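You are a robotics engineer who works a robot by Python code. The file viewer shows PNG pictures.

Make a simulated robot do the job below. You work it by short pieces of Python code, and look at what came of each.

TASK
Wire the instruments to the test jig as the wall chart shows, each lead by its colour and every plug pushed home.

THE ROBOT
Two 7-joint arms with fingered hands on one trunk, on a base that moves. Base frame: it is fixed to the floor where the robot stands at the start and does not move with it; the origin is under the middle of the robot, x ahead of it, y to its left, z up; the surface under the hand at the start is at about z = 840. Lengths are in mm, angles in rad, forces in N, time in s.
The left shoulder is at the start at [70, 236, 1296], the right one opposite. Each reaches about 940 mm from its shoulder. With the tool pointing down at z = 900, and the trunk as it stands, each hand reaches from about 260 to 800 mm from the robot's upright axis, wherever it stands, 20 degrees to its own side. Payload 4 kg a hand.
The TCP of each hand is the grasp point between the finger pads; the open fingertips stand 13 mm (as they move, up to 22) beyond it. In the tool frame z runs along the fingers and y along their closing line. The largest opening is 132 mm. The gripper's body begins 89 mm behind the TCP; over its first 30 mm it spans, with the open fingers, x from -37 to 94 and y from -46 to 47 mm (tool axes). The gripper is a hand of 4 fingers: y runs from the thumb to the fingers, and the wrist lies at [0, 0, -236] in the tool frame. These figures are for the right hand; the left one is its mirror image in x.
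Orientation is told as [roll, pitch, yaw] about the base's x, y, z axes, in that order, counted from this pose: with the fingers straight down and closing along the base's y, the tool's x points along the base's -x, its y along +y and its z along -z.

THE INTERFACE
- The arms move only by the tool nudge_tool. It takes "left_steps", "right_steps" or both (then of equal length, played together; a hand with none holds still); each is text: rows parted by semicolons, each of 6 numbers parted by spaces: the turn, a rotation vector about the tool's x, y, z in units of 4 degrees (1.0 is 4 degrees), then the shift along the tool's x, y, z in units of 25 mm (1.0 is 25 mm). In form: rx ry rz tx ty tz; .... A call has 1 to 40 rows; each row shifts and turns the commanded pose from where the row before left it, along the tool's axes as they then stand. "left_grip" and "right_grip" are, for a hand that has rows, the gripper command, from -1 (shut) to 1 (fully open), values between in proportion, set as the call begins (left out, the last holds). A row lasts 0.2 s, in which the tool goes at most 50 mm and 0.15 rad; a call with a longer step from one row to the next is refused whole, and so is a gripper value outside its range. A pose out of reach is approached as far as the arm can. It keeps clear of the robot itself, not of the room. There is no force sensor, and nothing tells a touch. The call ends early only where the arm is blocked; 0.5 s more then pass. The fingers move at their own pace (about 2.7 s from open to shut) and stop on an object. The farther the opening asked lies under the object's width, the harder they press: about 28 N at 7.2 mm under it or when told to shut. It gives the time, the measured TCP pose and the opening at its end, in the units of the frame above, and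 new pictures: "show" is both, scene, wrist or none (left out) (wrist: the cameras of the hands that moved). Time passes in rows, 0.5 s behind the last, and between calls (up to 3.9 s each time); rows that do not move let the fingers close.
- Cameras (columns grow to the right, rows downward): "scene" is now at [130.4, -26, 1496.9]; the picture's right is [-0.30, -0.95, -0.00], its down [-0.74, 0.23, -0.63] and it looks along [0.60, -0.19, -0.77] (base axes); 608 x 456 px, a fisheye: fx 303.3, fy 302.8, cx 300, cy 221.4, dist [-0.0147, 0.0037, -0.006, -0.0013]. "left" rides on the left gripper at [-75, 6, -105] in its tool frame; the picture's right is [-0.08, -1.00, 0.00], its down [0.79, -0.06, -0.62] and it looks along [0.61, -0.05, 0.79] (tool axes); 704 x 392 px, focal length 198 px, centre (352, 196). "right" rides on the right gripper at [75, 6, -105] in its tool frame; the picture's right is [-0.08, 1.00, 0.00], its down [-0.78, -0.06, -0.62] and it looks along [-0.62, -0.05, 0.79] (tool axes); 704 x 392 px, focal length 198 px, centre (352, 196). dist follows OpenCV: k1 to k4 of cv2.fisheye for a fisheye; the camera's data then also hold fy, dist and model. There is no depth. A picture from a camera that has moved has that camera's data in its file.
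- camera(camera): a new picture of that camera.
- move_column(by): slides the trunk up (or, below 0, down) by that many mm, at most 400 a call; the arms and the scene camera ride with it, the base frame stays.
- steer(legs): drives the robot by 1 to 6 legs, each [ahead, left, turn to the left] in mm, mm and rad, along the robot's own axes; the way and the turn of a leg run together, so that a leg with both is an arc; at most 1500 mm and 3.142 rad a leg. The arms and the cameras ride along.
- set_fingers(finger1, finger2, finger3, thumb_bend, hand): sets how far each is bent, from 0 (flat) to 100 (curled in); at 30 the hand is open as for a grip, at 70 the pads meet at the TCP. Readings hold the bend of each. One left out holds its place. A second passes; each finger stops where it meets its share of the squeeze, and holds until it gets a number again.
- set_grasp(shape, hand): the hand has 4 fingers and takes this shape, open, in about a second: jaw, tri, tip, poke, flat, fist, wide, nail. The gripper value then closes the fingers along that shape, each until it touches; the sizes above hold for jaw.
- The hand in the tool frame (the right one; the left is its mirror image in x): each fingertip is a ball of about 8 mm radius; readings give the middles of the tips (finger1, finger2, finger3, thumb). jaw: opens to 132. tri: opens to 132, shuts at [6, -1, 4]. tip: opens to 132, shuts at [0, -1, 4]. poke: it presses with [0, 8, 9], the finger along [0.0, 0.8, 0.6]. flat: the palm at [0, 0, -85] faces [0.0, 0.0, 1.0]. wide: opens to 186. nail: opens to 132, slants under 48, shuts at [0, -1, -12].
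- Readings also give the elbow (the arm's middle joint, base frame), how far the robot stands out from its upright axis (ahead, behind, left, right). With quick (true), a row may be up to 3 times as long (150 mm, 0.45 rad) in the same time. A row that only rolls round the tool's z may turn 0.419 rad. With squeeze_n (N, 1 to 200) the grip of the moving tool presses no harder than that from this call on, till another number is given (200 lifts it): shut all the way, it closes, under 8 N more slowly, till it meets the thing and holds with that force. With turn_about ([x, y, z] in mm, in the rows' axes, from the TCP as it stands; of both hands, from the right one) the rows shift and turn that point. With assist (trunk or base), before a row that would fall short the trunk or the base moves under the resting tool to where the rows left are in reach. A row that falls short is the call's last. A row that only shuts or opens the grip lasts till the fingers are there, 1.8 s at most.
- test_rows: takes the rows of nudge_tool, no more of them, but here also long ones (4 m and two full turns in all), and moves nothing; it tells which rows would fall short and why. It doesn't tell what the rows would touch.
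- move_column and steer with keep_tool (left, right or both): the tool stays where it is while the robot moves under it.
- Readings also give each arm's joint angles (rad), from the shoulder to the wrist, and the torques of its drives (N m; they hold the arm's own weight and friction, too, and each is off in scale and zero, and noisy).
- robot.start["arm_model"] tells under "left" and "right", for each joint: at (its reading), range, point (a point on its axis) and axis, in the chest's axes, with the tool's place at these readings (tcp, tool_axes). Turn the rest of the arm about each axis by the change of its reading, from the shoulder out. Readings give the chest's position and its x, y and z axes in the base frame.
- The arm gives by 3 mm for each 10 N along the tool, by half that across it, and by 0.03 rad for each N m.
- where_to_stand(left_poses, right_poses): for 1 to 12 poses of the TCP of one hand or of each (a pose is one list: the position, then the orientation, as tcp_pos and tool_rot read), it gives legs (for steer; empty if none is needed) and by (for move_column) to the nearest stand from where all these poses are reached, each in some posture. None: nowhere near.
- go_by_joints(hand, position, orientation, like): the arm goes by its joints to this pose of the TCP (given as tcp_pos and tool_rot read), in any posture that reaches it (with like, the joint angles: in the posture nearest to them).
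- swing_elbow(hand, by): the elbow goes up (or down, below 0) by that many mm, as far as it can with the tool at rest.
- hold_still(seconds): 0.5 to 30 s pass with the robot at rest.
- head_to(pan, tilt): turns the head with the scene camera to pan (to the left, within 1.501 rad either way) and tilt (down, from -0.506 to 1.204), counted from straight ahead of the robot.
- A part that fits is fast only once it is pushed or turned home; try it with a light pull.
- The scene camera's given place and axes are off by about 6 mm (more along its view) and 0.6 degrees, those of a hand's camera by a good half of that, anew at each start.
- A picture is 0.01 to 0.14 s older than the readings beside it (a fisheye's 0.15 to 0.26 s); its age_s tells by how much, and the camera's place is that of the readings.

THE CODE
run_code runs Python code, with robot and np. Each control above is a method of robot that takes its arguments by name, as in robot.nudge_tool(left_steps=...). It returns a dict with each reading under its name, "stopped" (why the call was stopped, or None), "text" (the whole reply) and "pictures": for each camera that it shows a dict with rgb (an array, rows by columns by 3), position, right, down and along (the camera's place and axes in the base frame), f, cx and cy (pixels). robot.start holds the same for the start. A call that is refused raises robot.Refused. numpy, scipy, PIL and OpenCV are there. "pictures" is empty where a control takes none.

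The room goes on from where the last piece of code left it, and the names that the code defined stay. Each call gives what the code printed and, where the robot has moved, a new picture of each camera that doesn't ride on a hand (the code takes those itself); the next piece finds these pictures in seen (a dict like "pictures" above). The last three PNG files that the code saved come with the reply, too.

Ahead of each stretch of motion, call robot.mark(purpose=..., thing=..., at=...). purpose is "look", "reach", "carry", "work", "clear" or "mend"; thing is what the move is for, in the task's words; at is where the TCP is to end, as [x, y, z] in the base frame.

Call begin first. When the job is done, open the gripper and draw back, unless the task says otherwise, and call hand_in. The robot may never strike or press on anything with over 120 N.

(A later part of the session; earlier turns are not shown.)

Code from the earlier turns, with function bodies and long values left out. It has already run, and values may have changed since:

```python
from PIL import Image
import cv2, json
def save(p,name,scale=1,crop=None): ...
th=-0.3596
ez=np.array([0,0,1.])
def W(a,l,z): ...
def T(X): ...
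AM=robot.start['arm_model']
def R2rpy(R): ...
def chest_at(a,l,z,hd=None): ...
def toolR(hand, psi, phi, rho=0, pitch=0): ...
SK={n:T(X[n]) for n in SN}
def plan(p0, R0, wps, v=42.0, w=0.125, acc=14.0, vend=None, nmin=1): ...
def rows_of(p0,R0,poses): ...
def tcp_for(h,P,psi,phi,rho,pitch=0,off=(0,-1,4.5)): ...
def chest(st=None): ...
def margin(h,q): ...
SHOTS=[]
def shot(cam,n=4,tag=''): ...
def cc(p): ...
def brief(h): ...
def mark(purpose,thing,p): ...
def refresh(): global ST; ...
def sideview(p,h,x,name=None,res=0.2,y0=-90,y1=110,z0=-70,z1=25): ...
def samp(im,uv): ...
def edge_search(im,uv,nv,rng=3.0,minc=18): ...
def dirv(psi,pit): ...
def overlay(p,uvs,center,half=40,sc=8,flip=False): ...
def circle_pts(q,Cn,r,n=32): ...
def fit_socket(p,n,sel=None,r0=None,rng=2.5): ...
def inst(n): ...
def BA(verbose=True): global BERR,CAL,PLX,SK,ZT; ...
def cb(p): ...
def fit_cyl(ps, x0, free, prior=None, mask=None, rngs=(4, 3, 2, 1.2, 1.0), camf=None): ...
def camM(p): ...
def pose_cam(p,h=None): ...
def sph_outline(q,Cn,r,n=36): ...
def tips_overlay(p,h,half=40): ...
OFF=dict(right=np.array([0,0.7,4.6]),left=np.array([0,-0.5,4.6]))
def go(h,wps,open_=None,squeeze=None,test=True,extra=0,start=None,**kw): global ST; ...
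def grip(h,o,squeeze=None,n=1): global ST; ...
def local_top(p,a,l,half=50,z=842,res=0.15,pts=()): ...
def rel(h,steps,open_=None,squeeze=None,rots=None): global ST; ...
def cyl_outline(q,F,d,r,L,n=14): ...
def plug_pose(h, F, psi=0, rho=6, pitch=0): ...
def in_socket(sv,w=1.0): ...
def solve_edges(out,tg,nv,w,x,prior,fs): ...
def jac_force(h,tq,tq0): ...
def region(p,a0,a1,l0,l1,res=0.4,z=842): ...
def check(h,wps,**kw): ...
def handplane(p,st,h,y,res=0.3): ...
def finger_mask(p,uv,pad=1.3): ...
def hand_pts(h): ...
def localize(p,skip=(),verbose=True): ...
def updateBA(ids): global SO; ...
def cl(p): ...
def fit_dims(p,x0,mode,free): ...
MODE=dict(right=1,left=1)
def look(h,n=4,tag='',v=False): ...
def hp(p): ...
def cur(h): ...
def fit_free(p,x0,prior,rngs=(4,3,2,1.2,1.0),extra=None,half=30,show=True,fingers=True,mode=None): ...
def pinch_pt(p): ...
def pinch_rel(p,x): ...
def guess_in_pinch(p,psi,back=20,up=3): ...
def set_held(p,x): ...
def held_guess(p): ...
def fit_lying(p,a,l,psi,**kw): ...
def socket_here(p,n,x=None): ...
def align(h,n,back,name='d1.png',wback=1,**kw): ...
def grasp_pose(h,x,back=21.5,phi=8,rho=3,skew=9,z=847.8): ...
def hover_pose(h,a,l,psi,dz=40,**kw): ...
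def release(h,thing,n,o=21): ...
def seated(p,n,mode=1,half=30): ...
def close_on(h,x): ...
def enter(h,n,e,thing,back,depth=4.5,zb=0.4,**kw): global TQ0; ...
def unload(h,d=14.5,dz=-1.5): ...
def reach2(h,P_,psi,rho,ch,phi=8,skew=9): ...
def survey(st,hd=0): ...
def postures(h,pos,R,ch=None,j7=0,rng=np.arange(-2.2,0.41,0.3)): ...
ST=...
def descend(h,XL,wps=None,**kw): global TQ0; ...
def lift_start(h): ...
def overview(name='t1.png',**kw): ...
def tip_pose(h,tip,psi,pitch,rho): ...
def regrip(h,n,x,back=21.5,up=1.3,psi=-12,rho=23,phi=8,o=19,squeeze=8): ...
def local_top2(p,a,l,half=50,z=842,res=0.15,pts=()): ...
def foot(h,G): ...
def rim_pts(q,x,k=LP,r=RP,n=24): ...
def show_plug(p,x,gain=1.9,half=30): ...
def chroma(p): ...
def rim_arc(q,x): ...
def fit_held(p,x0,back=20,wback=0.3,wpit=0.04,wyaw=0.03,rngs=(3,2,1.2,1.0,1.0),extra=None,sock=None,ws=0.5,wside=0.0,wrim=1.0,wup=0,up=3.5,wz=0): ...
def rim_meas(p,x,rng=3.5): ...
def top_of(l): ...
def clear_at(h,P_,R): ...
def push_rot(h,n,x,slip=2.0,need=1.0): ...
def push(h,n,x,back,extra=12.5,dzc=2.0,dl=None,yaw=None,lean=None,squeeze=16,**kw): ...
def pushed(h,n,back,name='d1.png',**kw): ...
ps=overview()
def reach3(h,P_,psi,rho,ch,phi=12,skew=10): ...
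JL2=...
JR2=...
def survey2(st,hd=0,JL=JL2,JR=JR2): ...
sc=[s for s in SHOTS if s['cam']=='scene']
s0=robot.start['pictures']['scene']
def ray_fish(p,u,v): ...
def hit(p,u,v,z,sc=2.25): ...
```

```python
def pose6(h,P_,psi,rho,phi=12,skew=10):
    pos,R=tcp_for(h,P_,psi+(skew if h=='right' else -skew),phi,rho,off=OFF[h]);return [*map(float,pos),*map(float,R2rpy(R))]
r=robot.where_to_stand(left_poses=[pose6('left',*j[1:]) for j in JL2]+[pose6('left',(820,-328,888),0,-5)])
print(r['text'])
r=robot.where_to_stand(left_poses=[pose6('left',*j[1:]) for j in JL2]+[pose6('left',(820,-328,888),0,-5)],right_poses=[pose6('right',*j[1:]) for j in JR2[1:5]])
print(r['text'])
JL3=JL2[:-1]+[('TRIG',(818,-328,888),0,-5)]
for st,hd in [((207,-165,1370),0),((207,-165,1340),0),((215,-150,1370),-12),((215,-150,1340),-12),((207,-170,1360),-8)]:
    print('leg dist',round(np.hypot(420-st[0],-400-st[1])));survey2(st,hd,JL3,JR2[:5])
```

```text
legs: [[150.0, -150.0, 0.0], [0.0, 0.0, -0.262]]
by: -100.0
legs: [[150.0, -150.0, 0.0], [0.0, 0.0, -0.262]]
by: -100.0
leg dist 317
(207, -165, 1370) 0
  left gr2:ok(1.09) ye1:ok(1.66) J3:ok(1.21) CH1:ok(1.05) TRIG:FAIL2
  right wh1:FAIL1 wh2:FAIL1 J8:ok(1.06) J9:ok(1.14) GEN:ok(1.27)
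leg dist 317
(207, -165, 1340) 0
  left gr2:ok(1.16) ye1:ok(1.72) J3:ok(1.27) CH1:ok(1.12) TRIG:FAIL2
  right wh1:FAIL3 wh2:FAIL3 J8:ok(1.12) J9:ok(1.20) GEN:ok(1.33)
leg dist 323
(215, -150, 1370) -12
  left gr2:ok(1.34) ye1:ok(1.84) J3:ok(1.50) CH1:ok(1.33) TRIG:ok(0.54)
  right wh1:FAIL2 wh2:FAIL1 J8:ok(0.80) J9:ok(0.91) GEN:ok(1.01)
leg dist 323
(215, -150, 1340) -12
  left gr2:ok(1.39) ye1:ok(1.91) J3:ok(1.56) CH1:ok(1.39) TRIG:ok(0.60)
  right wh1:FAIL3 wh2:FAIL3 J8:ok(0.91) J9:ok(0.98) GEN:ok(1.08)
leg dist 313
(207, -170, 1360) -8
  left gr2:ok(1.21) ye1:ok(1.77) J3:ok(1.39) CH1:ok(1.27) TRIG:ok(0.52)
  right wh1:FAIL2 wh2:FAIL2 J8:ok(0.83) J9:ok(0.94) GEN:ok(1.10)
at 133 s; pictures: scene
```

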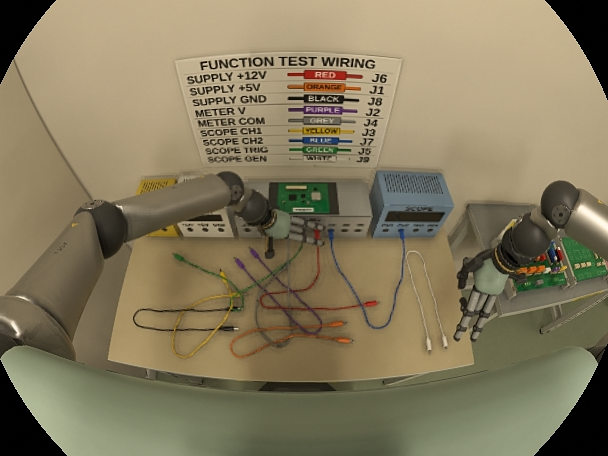

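```python
print(np.round(AM['left']['range'],2).tolist())
for st,hd in [((235,-110,1380),-28),((235,-135,1380),-22),((235,-135,1410),-22),((225,-145,1400),-25),((235,-135,1400),-30),((235,-80,1400),-35)]:
    ch=chest_at(*st,th+np.radians(hd));print(st,hd,'leg dist',round(np.hypot(420-st[0],-400-st[1])))
    for n_,P_,psi,rho in [JL3[0],JL3[3],JL3[4],('TRIG-40',(760,-300,900),-40,0),('GND',(812,268,888),0,5),('J2',(812,147,888),0,20)]:
        b=reach3('left',P_,psi,rho,ch);print('   ',n_,np.round(b[0],2),'err %.2f'%b[1],'marg %.2f'%margin('left',b[0]).min())
print(hit(ps,1120,712,800),hit(ps,1053,460,800),hit(ps,1150,500,950))
```

```text
[[-1.15, 2.97], [-0.4, 2.57], [-2.57, 2.57], [0.03, 2.51], [-1.47, 1.47], [-2.01, 2.01], [-3.0, 3.0]]
(235, -110, 1380) -28 leg dist 344
    gr2 [ 0.43  1.71 -1.56  1.63 -0.34 -0.12  1.37] err 0.00 marg 0.86
    CH1 [ 0.74  0.69 -1.01  1.6  -1.08 -0.59  0.81] err 0.00 marg 0.38
    TRIG [ 1.05  0.12 -1.21  0.91 -1.38 -0.79  0.92] err 0.00 marg 0.08
    TRIG-40 [ 1.    0.41 -1.28  1.45 -1.32 -0.62  0.45] err 0.00 marg 0.14
    GND [ 0.33  1.68 -1.18  1.7  -0.5   0.01  0.38] err 0.00 marg 0.81
    J2 [ 0.53  1.57 -1.28  1.75 -0.49  0.1   0.48] err 0.00 marg 0.76
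(235, -135, 1380) -22 leg dist 323
    gr2 [ 0.42  1.63 -1.38  1.55 -0.48 -0.11  1.26] err 0.00 marg 0.94
    CH1 [ 0.77  0.61 -1.04  1.54 -1.1  -0.57  0.73] err 0.00 marg 0.37
    TRIG [ 1.08  0.04 -1.29  0.87 -1.35 -0.74  0.87] err 0.00 marg 0.12
    TRIG-40 [ 1.03  0.34 -1.33  1.42 -1.3  -0.6   0.4 ] err 0.00 marg 0.16
    GND [ 0.56  1.56 -1.23  1.61 -0.69 -0.    0.25] err 0.00 marg 0.78
    J2 [ 0.52  1.45 -1.12  1.66 -0.67  0.1   0.37] err 0.00 marg 0.80
(235, -135, 1410) -22 leg dist 323
    gr2 [ 0.38  1.56 -1.38  1.47 -0.44 -0.11  1.25] err 0.00 marg 1.01
    CH1 [ 0.72  0.58 -1.03  1.47 -1.02 -0.58  0.64] err 0.00 marg 0.44
    TRIG [ 1.05  0.02 -1.31  0.8  -1.25 -0.74  0.79] err 0.00 marg 0.22
    TRIG-40 [ 0.95  0.33 -1.29  1.35 -1.24 -0.65  0.29] err 0.00 marg 0.22
    GND [ 0.51  1.5  -1.22  1.54 -0.64 -0.01  0.23] err 0.00 marg 0.83
    J2 [ 0.21  1.35 -0.78  1.58 -0.72  0.07  0.27] err 0.00 marg 0.75
(225, -145, 1400) -25 leg dist 321
    gr2 [ 0.36  1.61 -1.44  1.46 -0.37 -0.05  1.29] err 0.00 marg 0.96
    CH1 [ 0.71  0.68 -1.02  1.54 -1.03 -0.55  0.68] err 0.00 marg 0.44
    TRIG [ 0.99  0.13 -1.15  0.91 -1.32 -0.86  0.78] err 0.00 marg 0.15
    TRIG-40 [ 0.96  0.43 -1.28  1.43 -1.26 -0.63  0.34] err 0.00 marg 0.20
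    GND [ 0.51  1.57 -1.29  1.53 -0.57  0.06  0.25] err 0.00 marg 0.89
    J2 [ 0.49  1.48 -1.2   1.6  -0.56  0.16  0.37] err 0.00 marg 0.91
(235, -135, 1400) -30 leg dist 323
    gr2 [ 0.34  1.68 -1.61  1.52 -0.2  -0.05  1.39] err 0.00 marg 0.89
    CH1 [ 0.64  0.78 -0.98  1.63 -1.01 -0.57  0.75] err 0.00 marg 0.46
    TRIG [ 0.96  0.23 -1.14  1.03 -1.38 -0.86  0.92] err 0.00 marg 0.08
    TRIG-40 [ 0.93  0.52 -1.26  1.53 -1.28 -0.64  0.43] err 0.00 marg 0.19
    GND [ 0.5   1.68 -1.45  1.62 -0.4   0.07  0.35] err 0.00 marg 0.89
    J2 [ 0.46  1.6  -1.34  1.68 -0.36  0.17  0.46] err 0.00 marg 0.83
(235, -80, 1400) -35 leg dist 370
    gr2 [ 0.36  1.72 -1.7   1.66 -0.15 -0.15  1.49] err 0.00 marg 0.85
    CH1 [ 0.62  0.74 -0.92  1.6  -1.02 -0.62  0.8 ] err 0.00 marg 0.44
    TRIG [ 0.99  0.19 -1.12  0.9  -1.35 -0.85  0.91] err 0.00 marg 0.12
    TRIG-40 [ 0.94  0.48 -1.24  1.45 -1.28 -0.65  0.47] err 0.00 marg 0.19
    GND [ 0.26  1.73 -1.32  1.74 -0.28 -0.01  0.49] err 0.00 marg 0.77
    J2 [ 0.48  1.64 -1.42  1.78 -0.28  0.08  0.56] err 0.00 marg 0.73
[ 549. -609.  800.] [1017. -629.  800.] [ 823. -671.  950.]
at 133 s; pictures: none, as the robot has not moved
```

```python
JR3=[('gr2',(744,398,849),62,4),('ye1',(680,253,849),15,4),('bk2',(535,232,849),-86,4),('TRIG',(818,-328,888),0,18),('CH1',(818,-227,888),0,-7),('J8',(818,-100,888),0,20),('GEN',(818,-378,888),0,18),('wh1',(483,-317,849),-176,4),('wh2',(487,-370,849),-177,4)]
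JL4=[('J3',(818,106,888),0,20),('J2',(818,147,888),0,20),('J1',(818,188,888),0,20),('GND',(818,268,888),0,10),('P12',(818,369,888),0,18),('COM',(818,458,888),0,8),('V',(818,508,888),0,18),('or2',(503,-74,849),-90,4),('rd2',(608,-155,849),-85,4),('pu1',(725,200,849),42,4)]
print(robot.where_to_stand(right_poses=[pose6('right',*j[1:]) for j in JR3[:1]+JR3[3:5]])['text'])
print(robot.where_to_stand(right_poses=[pose6('right',*j[1:]) for j in JR3[:7]])['text'])
print(robot.where_to_stand(left_poses=[pose6('left',*j[1:]) for j in JL4])['text'])
for st,hd in [((207,38,1443),0),((240,75,1400),20),((240,75,1400),30),((240,75,1370),25),((240,75,1400),40)]:
    survey2(st,hd,JL4,JR3)
    b=reach3('right',*JR3[0][1:],chest_at(*st,th+np.radians(hd)));print('    gr2',np.round(b[0],2))
```

```text
legs: [[225.0, 150.0, 0.0]]
by: -100.0
legs: [[150.0, 75.0, 0.0], [0.0, 0.0, 0.524]]
by: -100.0
legs: [[75.0, 0.0, 0.0]]
by: -200.0
(207, 38, 1443) 0
  left J3:ok(1.00) J2:ok(1.03) J1:ok(1.03) GND:ok(1.09) P12:ok(0.86) COM:ok(0.79) V:ok(0.44) or2:ok(1.42) rd2:ok(0.78) pu1:ok(1.38)
  right gr2:FAIL13 ye1:ok(0.74) bk2:FAIL0 TRIG:ok(0.72) CH1:ok(1.14) J8:ok(1.02) GEN:ok(0.50) wh1:ok(1.88) wh2:ok(1.84)
    gr2 [ 0.76 -0.32 -1.22  0.7  -0.7  -0.62 -0.89]
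(240, 75, 1400) 20
  left J3:ok(0.70) J2:ok(0.77) J1:ok(0.82) GND:ok(0.88) P12:ok(0.68) COM:ok(0.65) V:ok(0.43) or2:ok(1.24) rd2:FAIL7 pu1:ok(1.21)
  right gr2:ok(0.31) ye1:ok(1.42) bk2:ok(1.62) TRIG:ok(1.37) CH1:ok(1.71) J8:ok(1.66) GEN:ok(1.22) wh1:FAIL1 wh2:FAIL1
    gr2 [ 0.96 -0.31 -0.93  0.31 -0.9  -0.68 -0.83]
(240, 75, 1400) 30
  left J3:FAIL2 J2:FAIL1 J1:ok(0.63) GND:ok(0.43) P12:ok(0.42) COM:ok(0.39) V:FAIL2 or2:FAIL2 rd2:FAIL10 pu1:ok(1.06)
  right gr2:ok(0.78) ye1:ok(1.57) bk2:ok(1.73) TRIG:ok(1.45) CH1:ok(1.82) J8:ok(1.78) GEN:ok(1.31) wh1:ok(2.11) wh2:ok(2.01)
    gr2 [ 1.05  0.04 -1.43  0.78 -1.04 -0.34 -0.17]
(240, 75, 1370) 25
  left J3:ok(0.62) J2:ok(0.70) J1:ok(0.73) GND:ok(0.82) P12:ok(0.53) COM:ok(0.49) V:ok(0.39) or2:FAIL2 rd2:FAIL9 pu1:ok(1.18)
  right gr2:ok(0.71) ye1:ok(1.56) bk2:ok(1.75) TRIG:ok(1.49) CH1:ok(1.83) J8:ok(1.79) GEN:ok(1.35) wh1:FAIL3 wh2:ok(2.09)
    gr2 [ 1.1  -0.08 -1.43  0.71 -1.09 -0.32 -0.19]
(240, 75, 1400) 40
  left J3:FAIL7 J2:FAIL6 J1:FAIL5 GND:FAIL3 P12:FAIL3 COM:FAIL3 V:FAIL5 or2:FAIL2 rd2:FAIL11 pu1:ok(0.93)
  right gr2:ok(1.07) ye1:ok(1.72) bk2:ok(1.84) TRIG:ok(1.44) CH1:ok(1.88) J8:ok(1.84) GEN:ok(1.27) wh1:ok(2.08) wh2:ok(1.96)
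    gr2 [ 0.98  0.32 -1.34  1.07 -1.06 -0.42 -0.04]
at 133 s; pictures: scene
```

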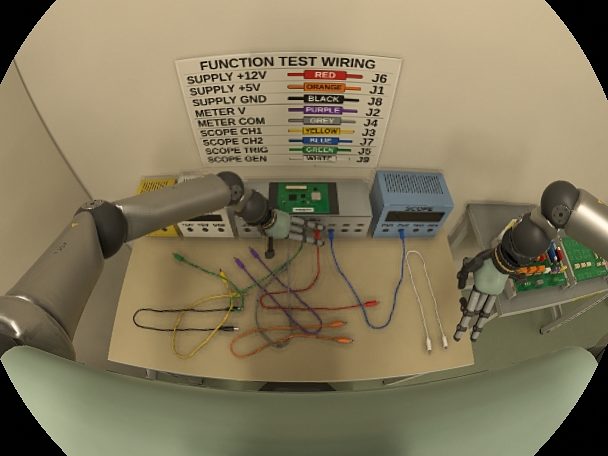

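```python
survey2((232,55,1390),36,[],JR3)
h='left';P_,R=cur(h);PK=tcp_for(h,(640,270,1060),0,8,4,off=OFF[h])
wps=[(P_+W(-14,4,26),R),(P_+W(-60,40,90),R),PK];check(h,wps)
mark('clear','grey plug in J4',PK[0])
go(h,wps,v=45,acc=15)
print(ST['stands out'],np.round(T(np.array(ST['left_elbow']))),np.round(T(np.array(ST['right_elbow']))))
```

```text
(232, 55, 1390) 36
  left 
  right gr2:ok(0.87) ye1:ok(1.61) bk2:ok(1.76) TRIG:ok(1.51) CH1:ok(1.88) J8:ok(1.84) GEN:ok(1.37) wh1:ok(2.15) wh2:ok(2.05)
  clearance panel 7.2 (0, 13) of 11 bench 34.7
left t=135.5 stop None tcp [ 640.3  268.8 1049.9] open 22.1 q [ 1.43  0.98 -1.7   2.17 -1.29 -0.3   1.15] chestz 1443.5
  rows 10 err [-1.  -0.8  0.4] [-0.0002  0.0005  0.0006] tips [[-0.2, 19.7, -11.1], [-0.5, -21.1, -12.9]]
[475.0, 288.0, 576.0, 652.0] [ 487.  548. 1409.] [ 338. -537. 1442.]
at 136 s; pictures: scene
```

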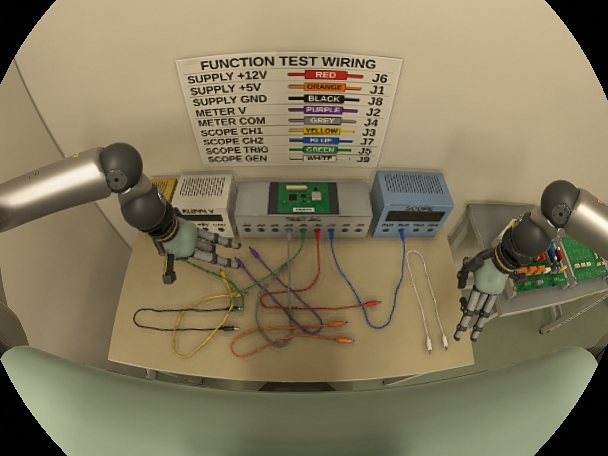

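```python
mark('reach','green plug',W(744,398,838))
ST=robot.steer(legs=[[30,8,0.628]]);print(ST['stopped'],ST['robot x, y, heading'],ST['time_s'])
ST=robot.move_column(by=-53);print(ST['stopped'],np.round(T(chest()[0]),1),np.degrees(ST['robot x, y, heading'][2]-th),ST['time_s'])
brief('left');brief('right')
ps=overview()
p=look('right',v=True);save(p,'r1.png',2)
```

```text
None [231.3, -26.4, 0.262] 137.8
None [ 230.9   57.3 1391.9] 35.61505654533197 139.1
left t=139.1 stop None tcp [449.3 497.7 996.4] open 22.1 q [ 1.42  0.98 -1.7   2.17 -1.29 -0.31  1.14] chestz 1391.9
right t=139.1 stop None tcp [ 707.3  -34.9 1007.5] open 19.6 q [ 1.76  1.47 -2.05  2.27 -1.25 -0.05 -0.63] chestz 1391.9
loc ['J2', 'J3'] [ 0.47 -0.85 -0.33] [-0.0012 -0.0004 -0.0007] rms 0.66
at 139 s; pictures: scene, t1.png, r1.png
```

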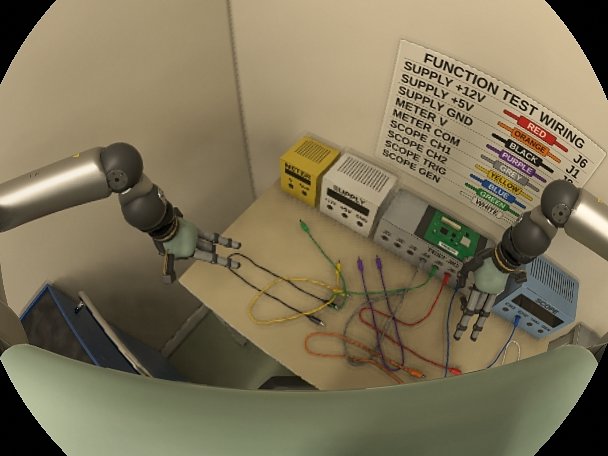

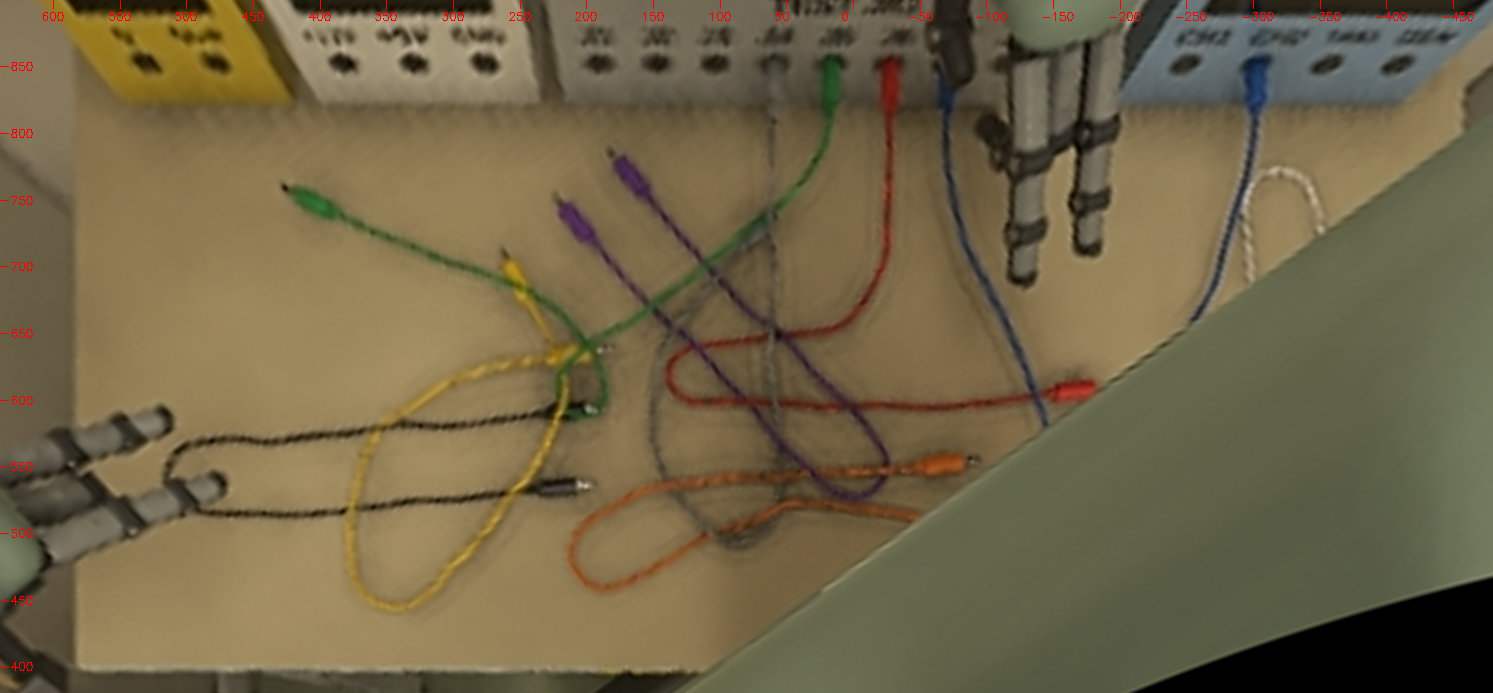

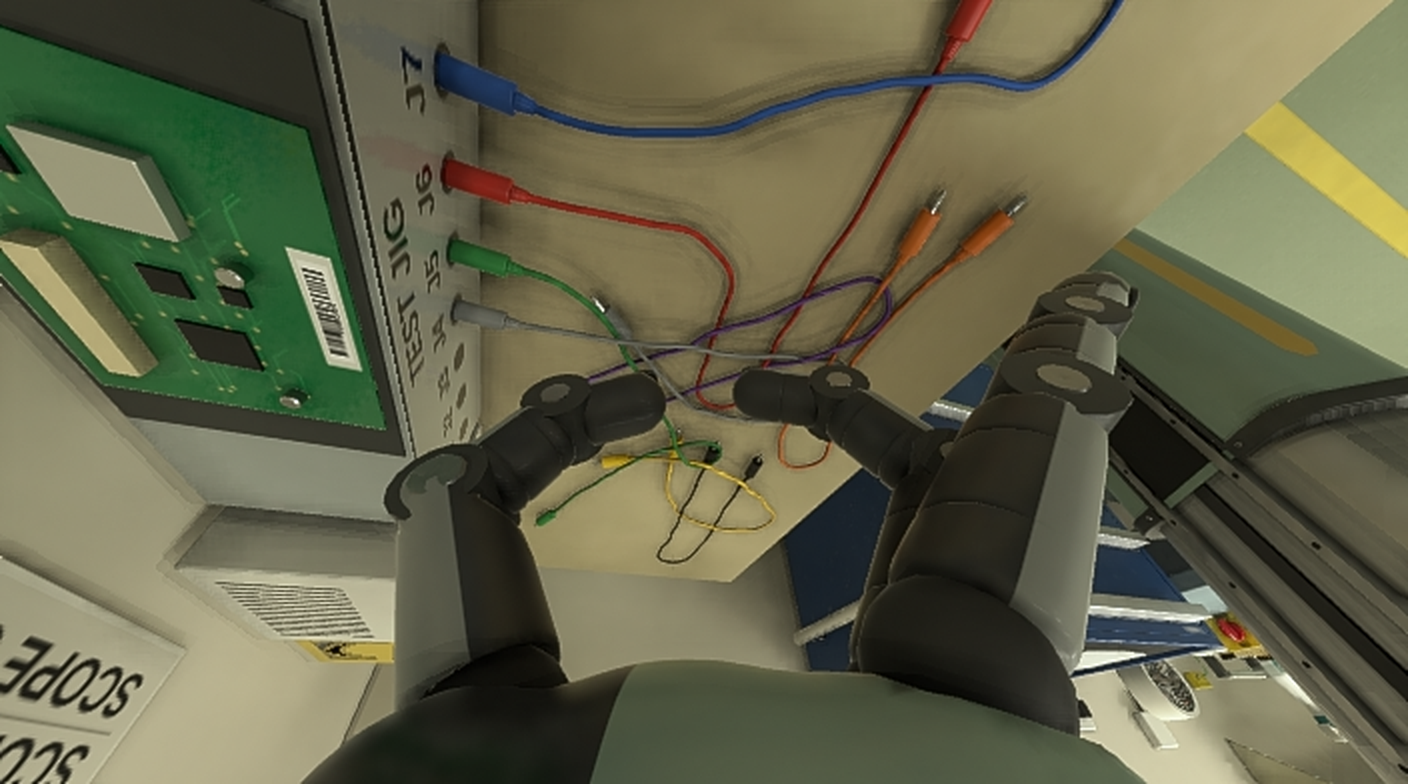

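```python
h='right';MODE['right']=1;MODE['left']=1;LUM=0;CG=2
GT=dict(phi=13,rho=4.5,skew=10)
H=hover_pose(h,749,402,63,dz=40,**GT)
wps=[(H[0]+W(-22,-90,45),toolR(h,82,12,4)),H];check(h,wps)
mark('reach','green plug',H[0]-40*ez)
go(h,wps,open_=22.8,v=45,acc=15)
p=look(h,v=True);XL,t=fit_lying(p,749,402,63)
save(p,'r1.png',2);Image.fromarray(t).save('d1.png')
```

```text
clearance panel 8.2 (13, 14) of 14 bench 36.6
right t=142.8 stop None tcp [742.4 396.4 876.8] open 21.4 q [ 1.35  0.22 -1.92  1.15 -0.88 -0.03  0.3 ] chestz 1390.1
  rows 13 err [-0.5 -1.4 -0.2] [-0.0016  0.0049  0.0034] tips [[0.1, 18.9, -10.2], [0.2, -20.7, -11.5]]
loc ['V', 'COM', 'P12', 'P5'] [-1.16  0.44 -0.25] [-0.0047  0.0004 -0.0019] rms 2.29
plug [753.31, 415.47, 846.2, 63.82, -0.0] tip [759.5 428.  846.2] res 0.10 med 0.05 n 54
at 143 s; pictures: scene, r1.png, d1.png
```

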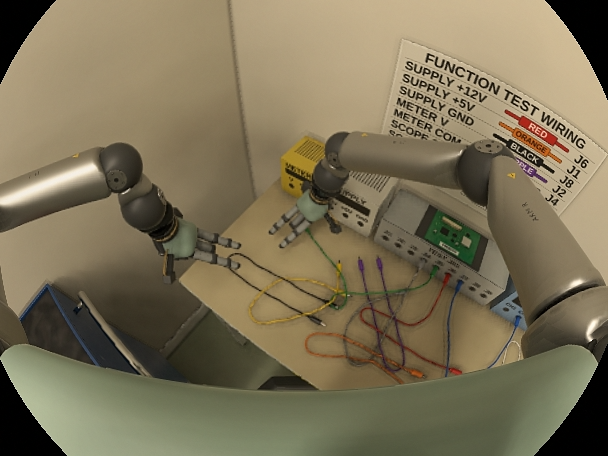

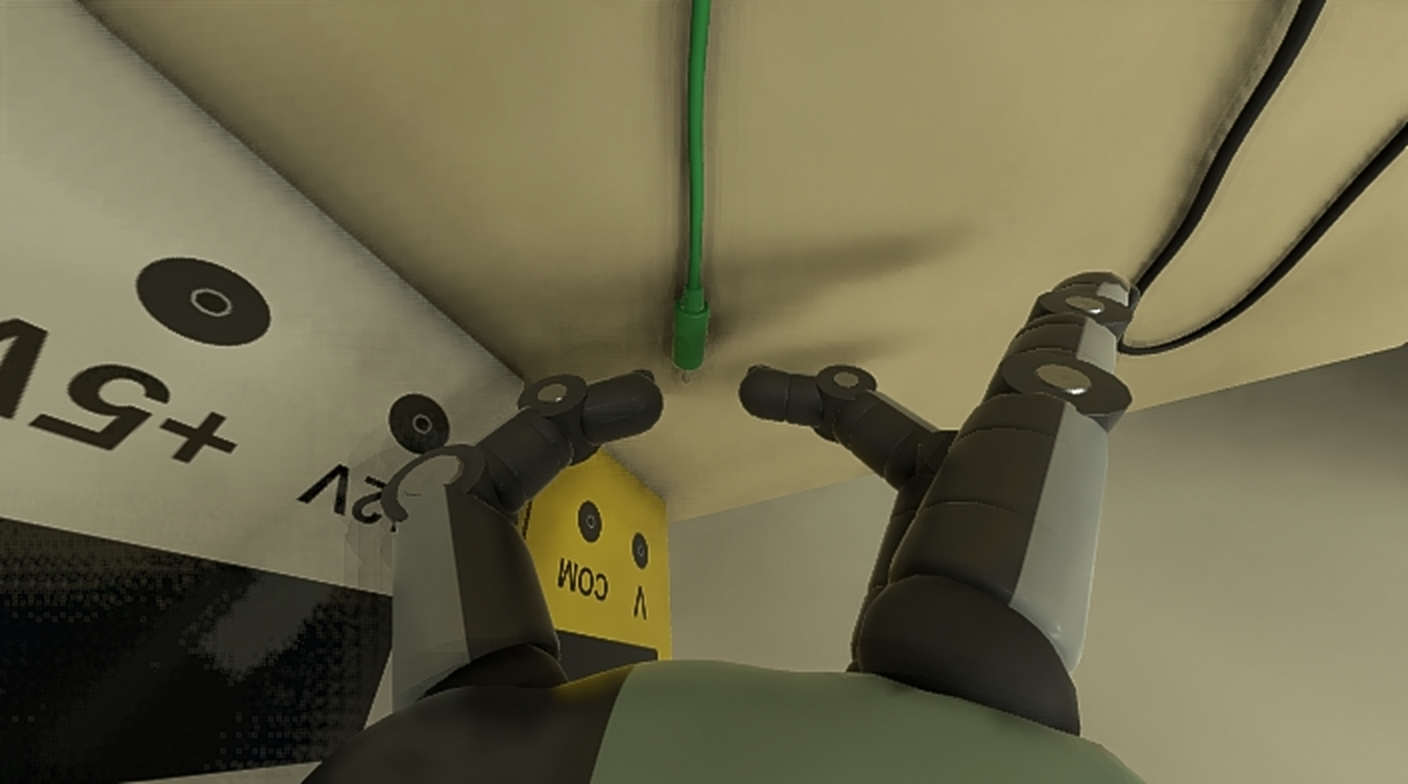

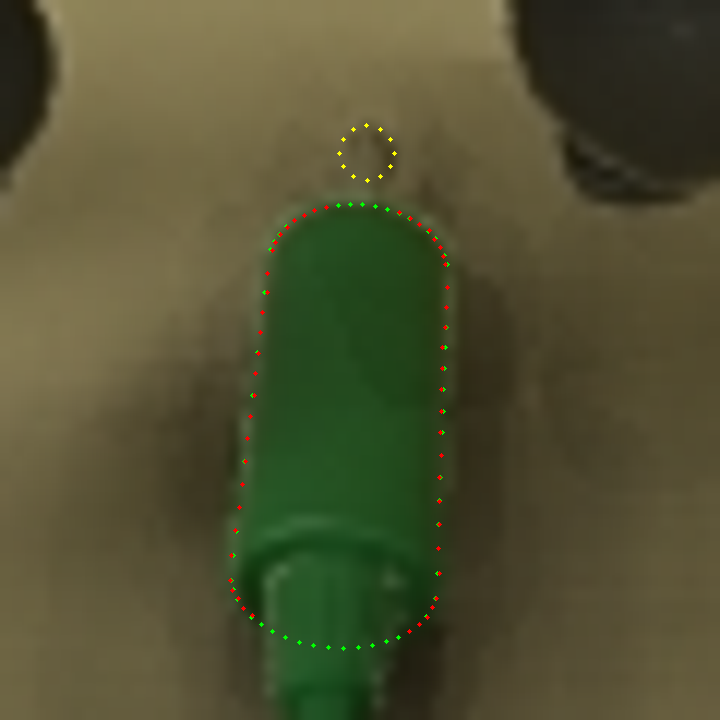

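```python
p,x,t=descend(h,XL,**GT)
pr=pinch_rel(p,x)
if abs(pr[1])<3 and 19<pr[0]<23.5 and pr[2]<5:
    p,x,t,BACK=close_on(h,x)
Image.fromarray(t).save('d1.png')
```

```text
clearance panel 8.2 (1, 14) of 3 bench -3.8
right t=144.0 stop None tcp [743.3 400.  839.7] open 22.0 q [ 1.29  0.17 -1.95  1.03 -0.82 -0.02  0.24] chestz 1390.2
  rows 5 err [1.1 1.4 2.3] [ 0.0039 -0.0033 -0.0018] tips [[0.1, 18.9, -10.2], [0.1, -21.5, -13.2]]
  force [-0.2  0.2 -4.7]
loc ['V', 'COM', 'P12'] [ 1.1   0.48 -0.66] [-0.0031  0.      0.0026] rms 1.81
plug [754.07, 415.13, 846.2, 63.99, -0.0] tip [760.2 427.7 846.2] res 0.08 med 0.02 n 54
  pinch [19.1  0.3  2.6]
right t=146.1 stop None tcp [741.  398.8 837.6] open 7.6 q [ 1.28  0.17 -1.94  1.03 -0.82 -0.02  0.24] chestz 1389.9
  asked [0. 0. 0.] moved [-2.7 -2.2  0.1] turned [ 0.37  0.25 -0.11] tips [[0.2, 9.7, -11.1], [-0.1, -15.5, -13.6]] tq [20.47, -1.66, 5.47, -1.56, 0.15, -0.45, -0.12]
plug [752.67, 415.09, 846.2, 68.27, -0.21] tip [757.9 428.1 846.1] res 0.07 med 0.04 n 32
  pinch [19.6 -0.3  2.6] [[0.2, 9.7, -11.1], [-0.1, -15.5, -13.6]] [10.0, 74.0, 19.0, 56.0]
at 146 s; pictures: scene, d1.png
```

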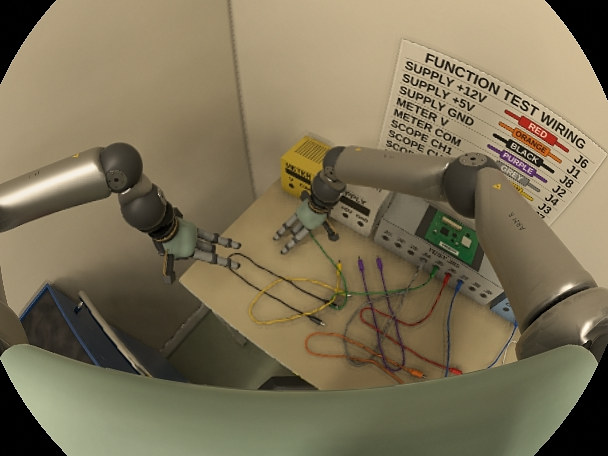

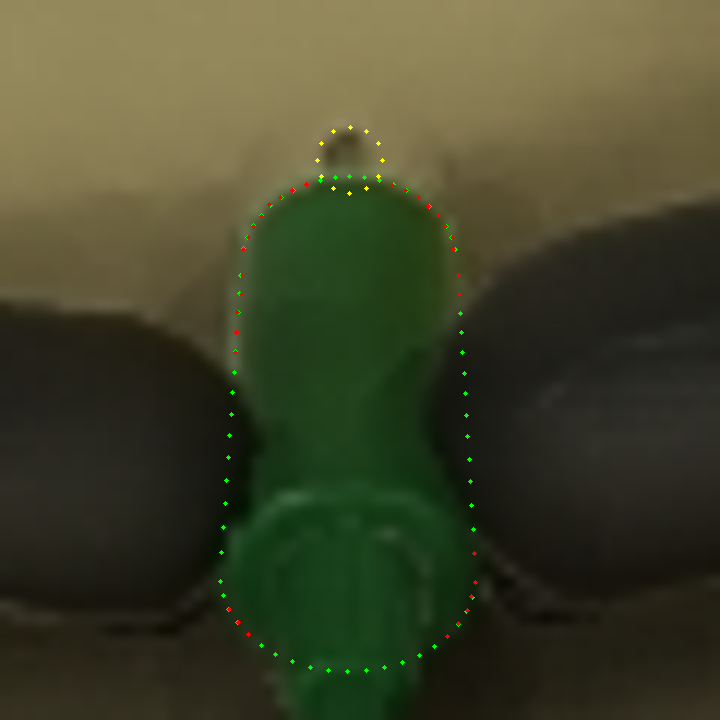

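```python
n='TRIG';s=SK[n];P_,R=cur(h)
PRE=plug_pose(h,(s[0]-22,s[1],s[2]),psi=3,rho=18)
wps=[(P_+W(-2,0,22),R),plug_pose(h,(735,335,915),psi=25,rho=12),plug_pose(h,(715,180,925),psi=-28,rho=14),plug_pose(h,(695,-60,925),psi=-60,rho=14),
     plug_pose(h,(690,-290,920),psi=-62,rho=15),plug_pose(h,(735,-380,910),psi=-32,rho=17),plug_pose(h,(785,-337,892),psi=-3,rho=18),PRE]
check(h,wps)
st0=lift_start(h);rw=rows_of(*st0,plan(*st0,wps,v=38,acc=10));print(len(rw))
print(robot.test_rows(right_steps=';'.join(rw))['text'])
```

```text
  clearance panel 7.5 (36, 17) of 37 bench 8.9
39
every row is in reach
right fingertips at the last pose, as now bent (base frame): [[613.0, -487.0, 905.0], [617.0, -573.0, 889.0], [656.0, -506.0, 908.0], [612.0, -597.0, 883.0]]
at 146 s; pictures: scene
```

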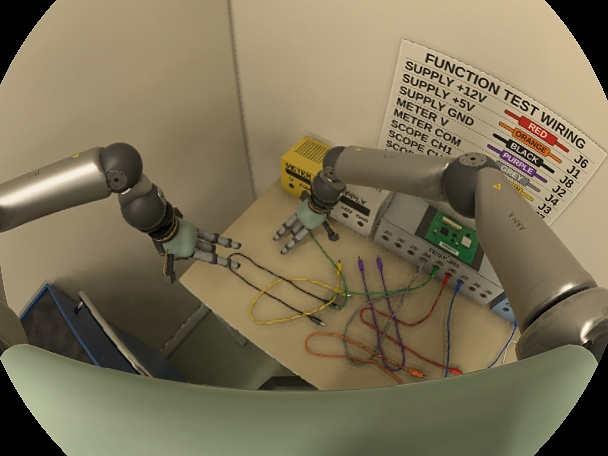

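```python
mark('carry','green plug to TRIG',PRE[0])
go(h,wps,v=38,acc=10,start=st0,squeeze=11,test=False)
p,x,sv,e=align(h,n,BACK,wrim=0,wback=0.3)
save(p,'r1.png',2);ps=overview()
```

```text
right t=154.9 stop None tcp [ 782.8 -327.4  874.9] open 4.8 q [ 0.88  1.82 -2.06  1.62 -0.04  0.32  0.42] chestz 1390.6
  rows 39 err [-1.9 -3.  -1.9] [ 0.0038 -0.0009 -0.0075] tips [[0.2, 9.8, -9.7], [-0.2, -13.8, -12.2]]
loc ['J1', 'J2', 'J3', 'J8', 'CH1', 'TRIG', 'GEN'] [-0.43 -1.67 -0.15] [0.0005 0.0003 0.0009] rms 0.56
plug [801.05, -330.98, 881.55, 3.07, 5.97] tip [ 815.  -330.2  883. ] res 0.09 med 0.04 n 33
  pinch back, side, up [19.8  0.   4. ]
socket TRIG offset from map [-0.03  0.02] n 27
tip - socket [-9.9  -2.29 -1.05] [23.0, 73.0, 23.0, 89.0]
at 155 s; pictures: scene, d1.png, r1.png, t1.png
```

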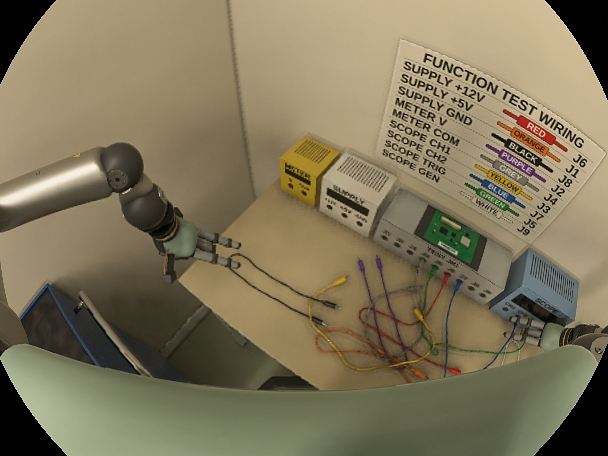

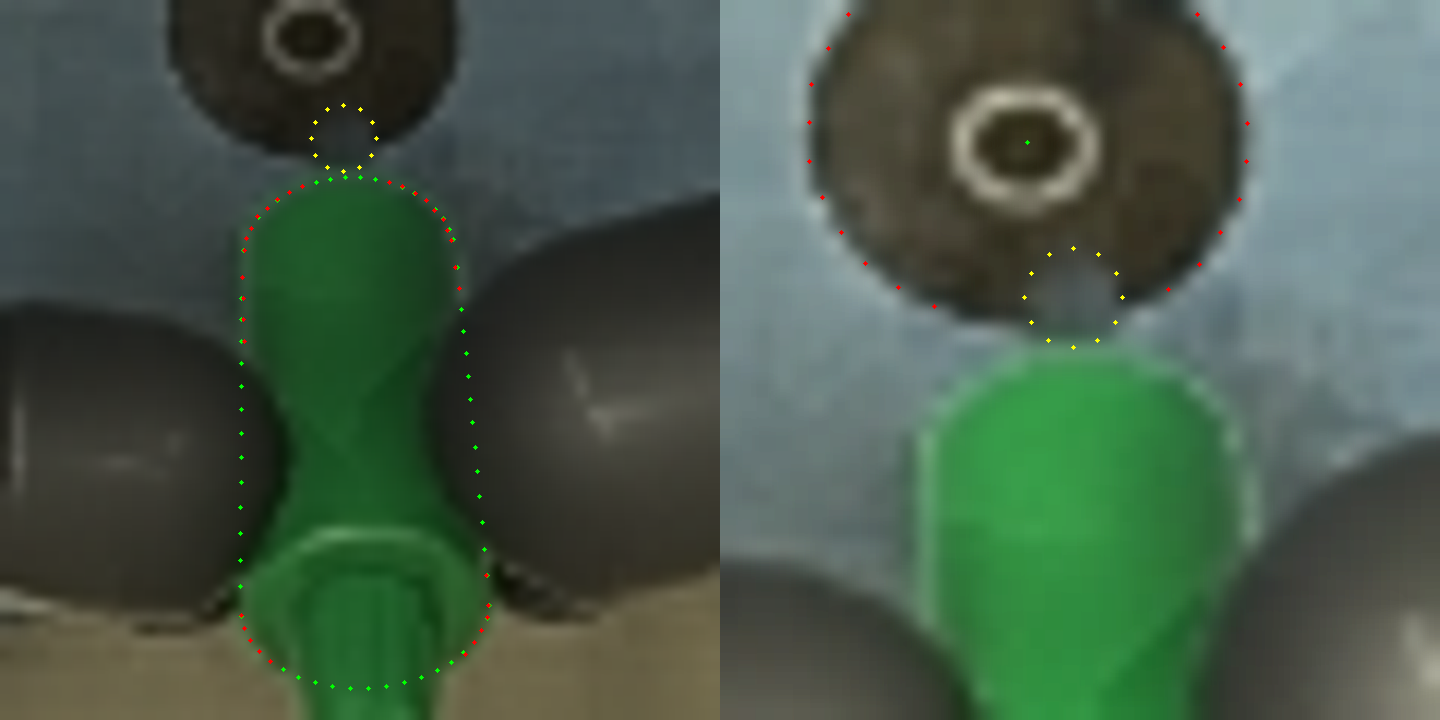

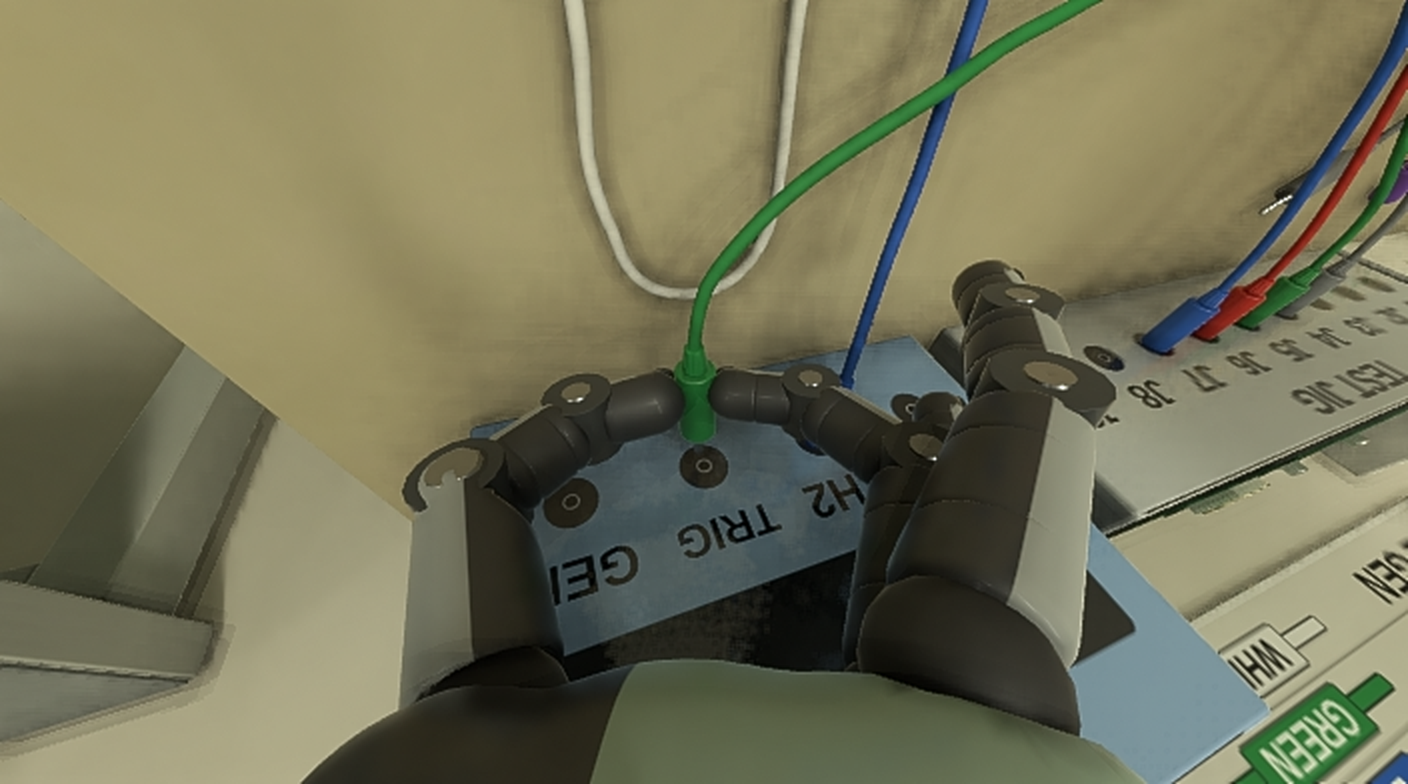

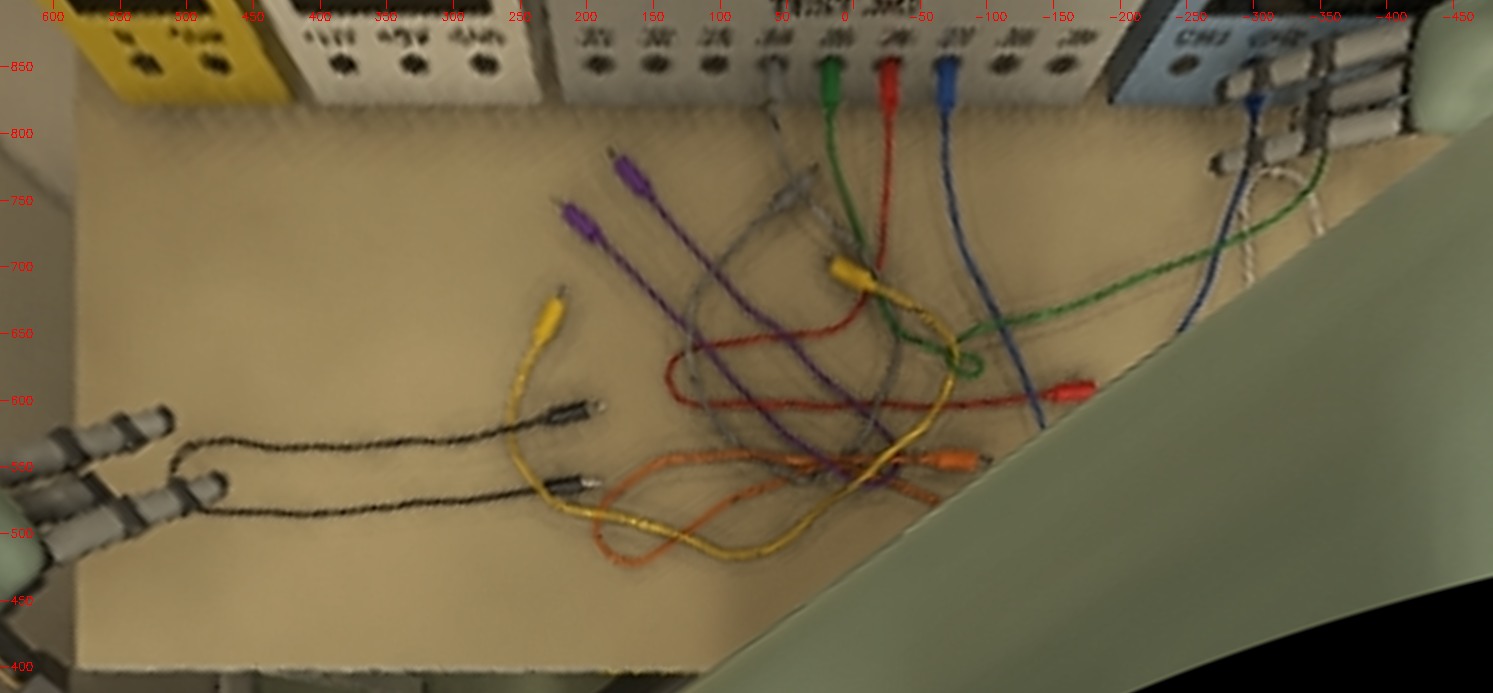

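```python
p,x,sv,e=enter(h,n,e,'green plug into TRIG',BACK,wrim=0,wback=0.3,name='d0.png')
if e[0]>2.2 and np.hypot(e[1],e[2])<2 and pinch_rel(p,x)[0]>BACK-1.5:
    p,x=push(h,n,x,BACK)
```

```text
right t=156.5 stop None tcp [ 795.2 -323.8  877. ] open 4.8 q [ 0.88  1.81 -2.03  1.6  -0.08  0.33  0.42] chestz 1391.6
  asked [14.4  2.3  1.4] moved [12.   5.2  1.6] turned [0.01 0.17 0.41] tips [[0.2, 9.8, -9.7], [-0.2, -13.8, -12.2]] tq [3.65, 11.36, 6.48, -3.41, 1.93, -0.19, -0.07]
  force [ 6.6  1.3 -2.4]
loc ['J8', 'CH1', 'TRIG'] [ 0.45 -1.71  1.21] [-0.0007 -0.0009 -0.0012] rms 0.31
plug [813.62, -328.25, 883.65, 0.2, 7.91] tip [ 827.5 -328.2  885.6] res 0.05 med 0.03 n 32
  pinch back, side, up [19.4  0.2  5.4]
socket TRIG offset from map [0.05 0.02] n 22
tip - socket [ 2.63 -0.34  1.52] [24.0, 73.0, 24.0, 89.0]
  lean 4.0 yaw 3.0 clear [(np.float64(0.8), 13), (np.float64(1.7), 2), (np.float64(1.7), 10)]
right t=158.5 stop None tcp [ 811.2 -324.7  878.8] open 4.1 q [ 0.88  1.79 -2.03  1.57 -0.04  0.34  0.37] chestz 1391.9
  asked [24.5  0.1  4.4] moved [15.3  0.6  0.7] turned [-0.36 -3.2   2.91] tips [[0.2, 9.8, -9.7], [-0.2, -13.8, -12.2]] tq [9.62, 11.5, 13.69, -6.83, 5.75, -1.84, -0.07]
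  force [20.4  1.9 -0.9] torque [0.97 0.14 0.19]
loc ['J8', 'CH1'] [ 0.89 -1.1   1.24] [ 0.0008 -0.0011  0.    ] rms 0.31
socket TRIG offset from map [0.4  0.02] n 2
plug [819.05, -328.01, 883.8, 4.36, 2.84] tip [ 833.  -326.9  884.5] res 0.09 med 0.05 n 29
  pinch back, side, up [ 9.4 -0.2  5. ]
GAP 5.8 [27.0, 74.0, 27.0, 57.0]
at 158 s; pictures: scene, d0.png, d1.png
```

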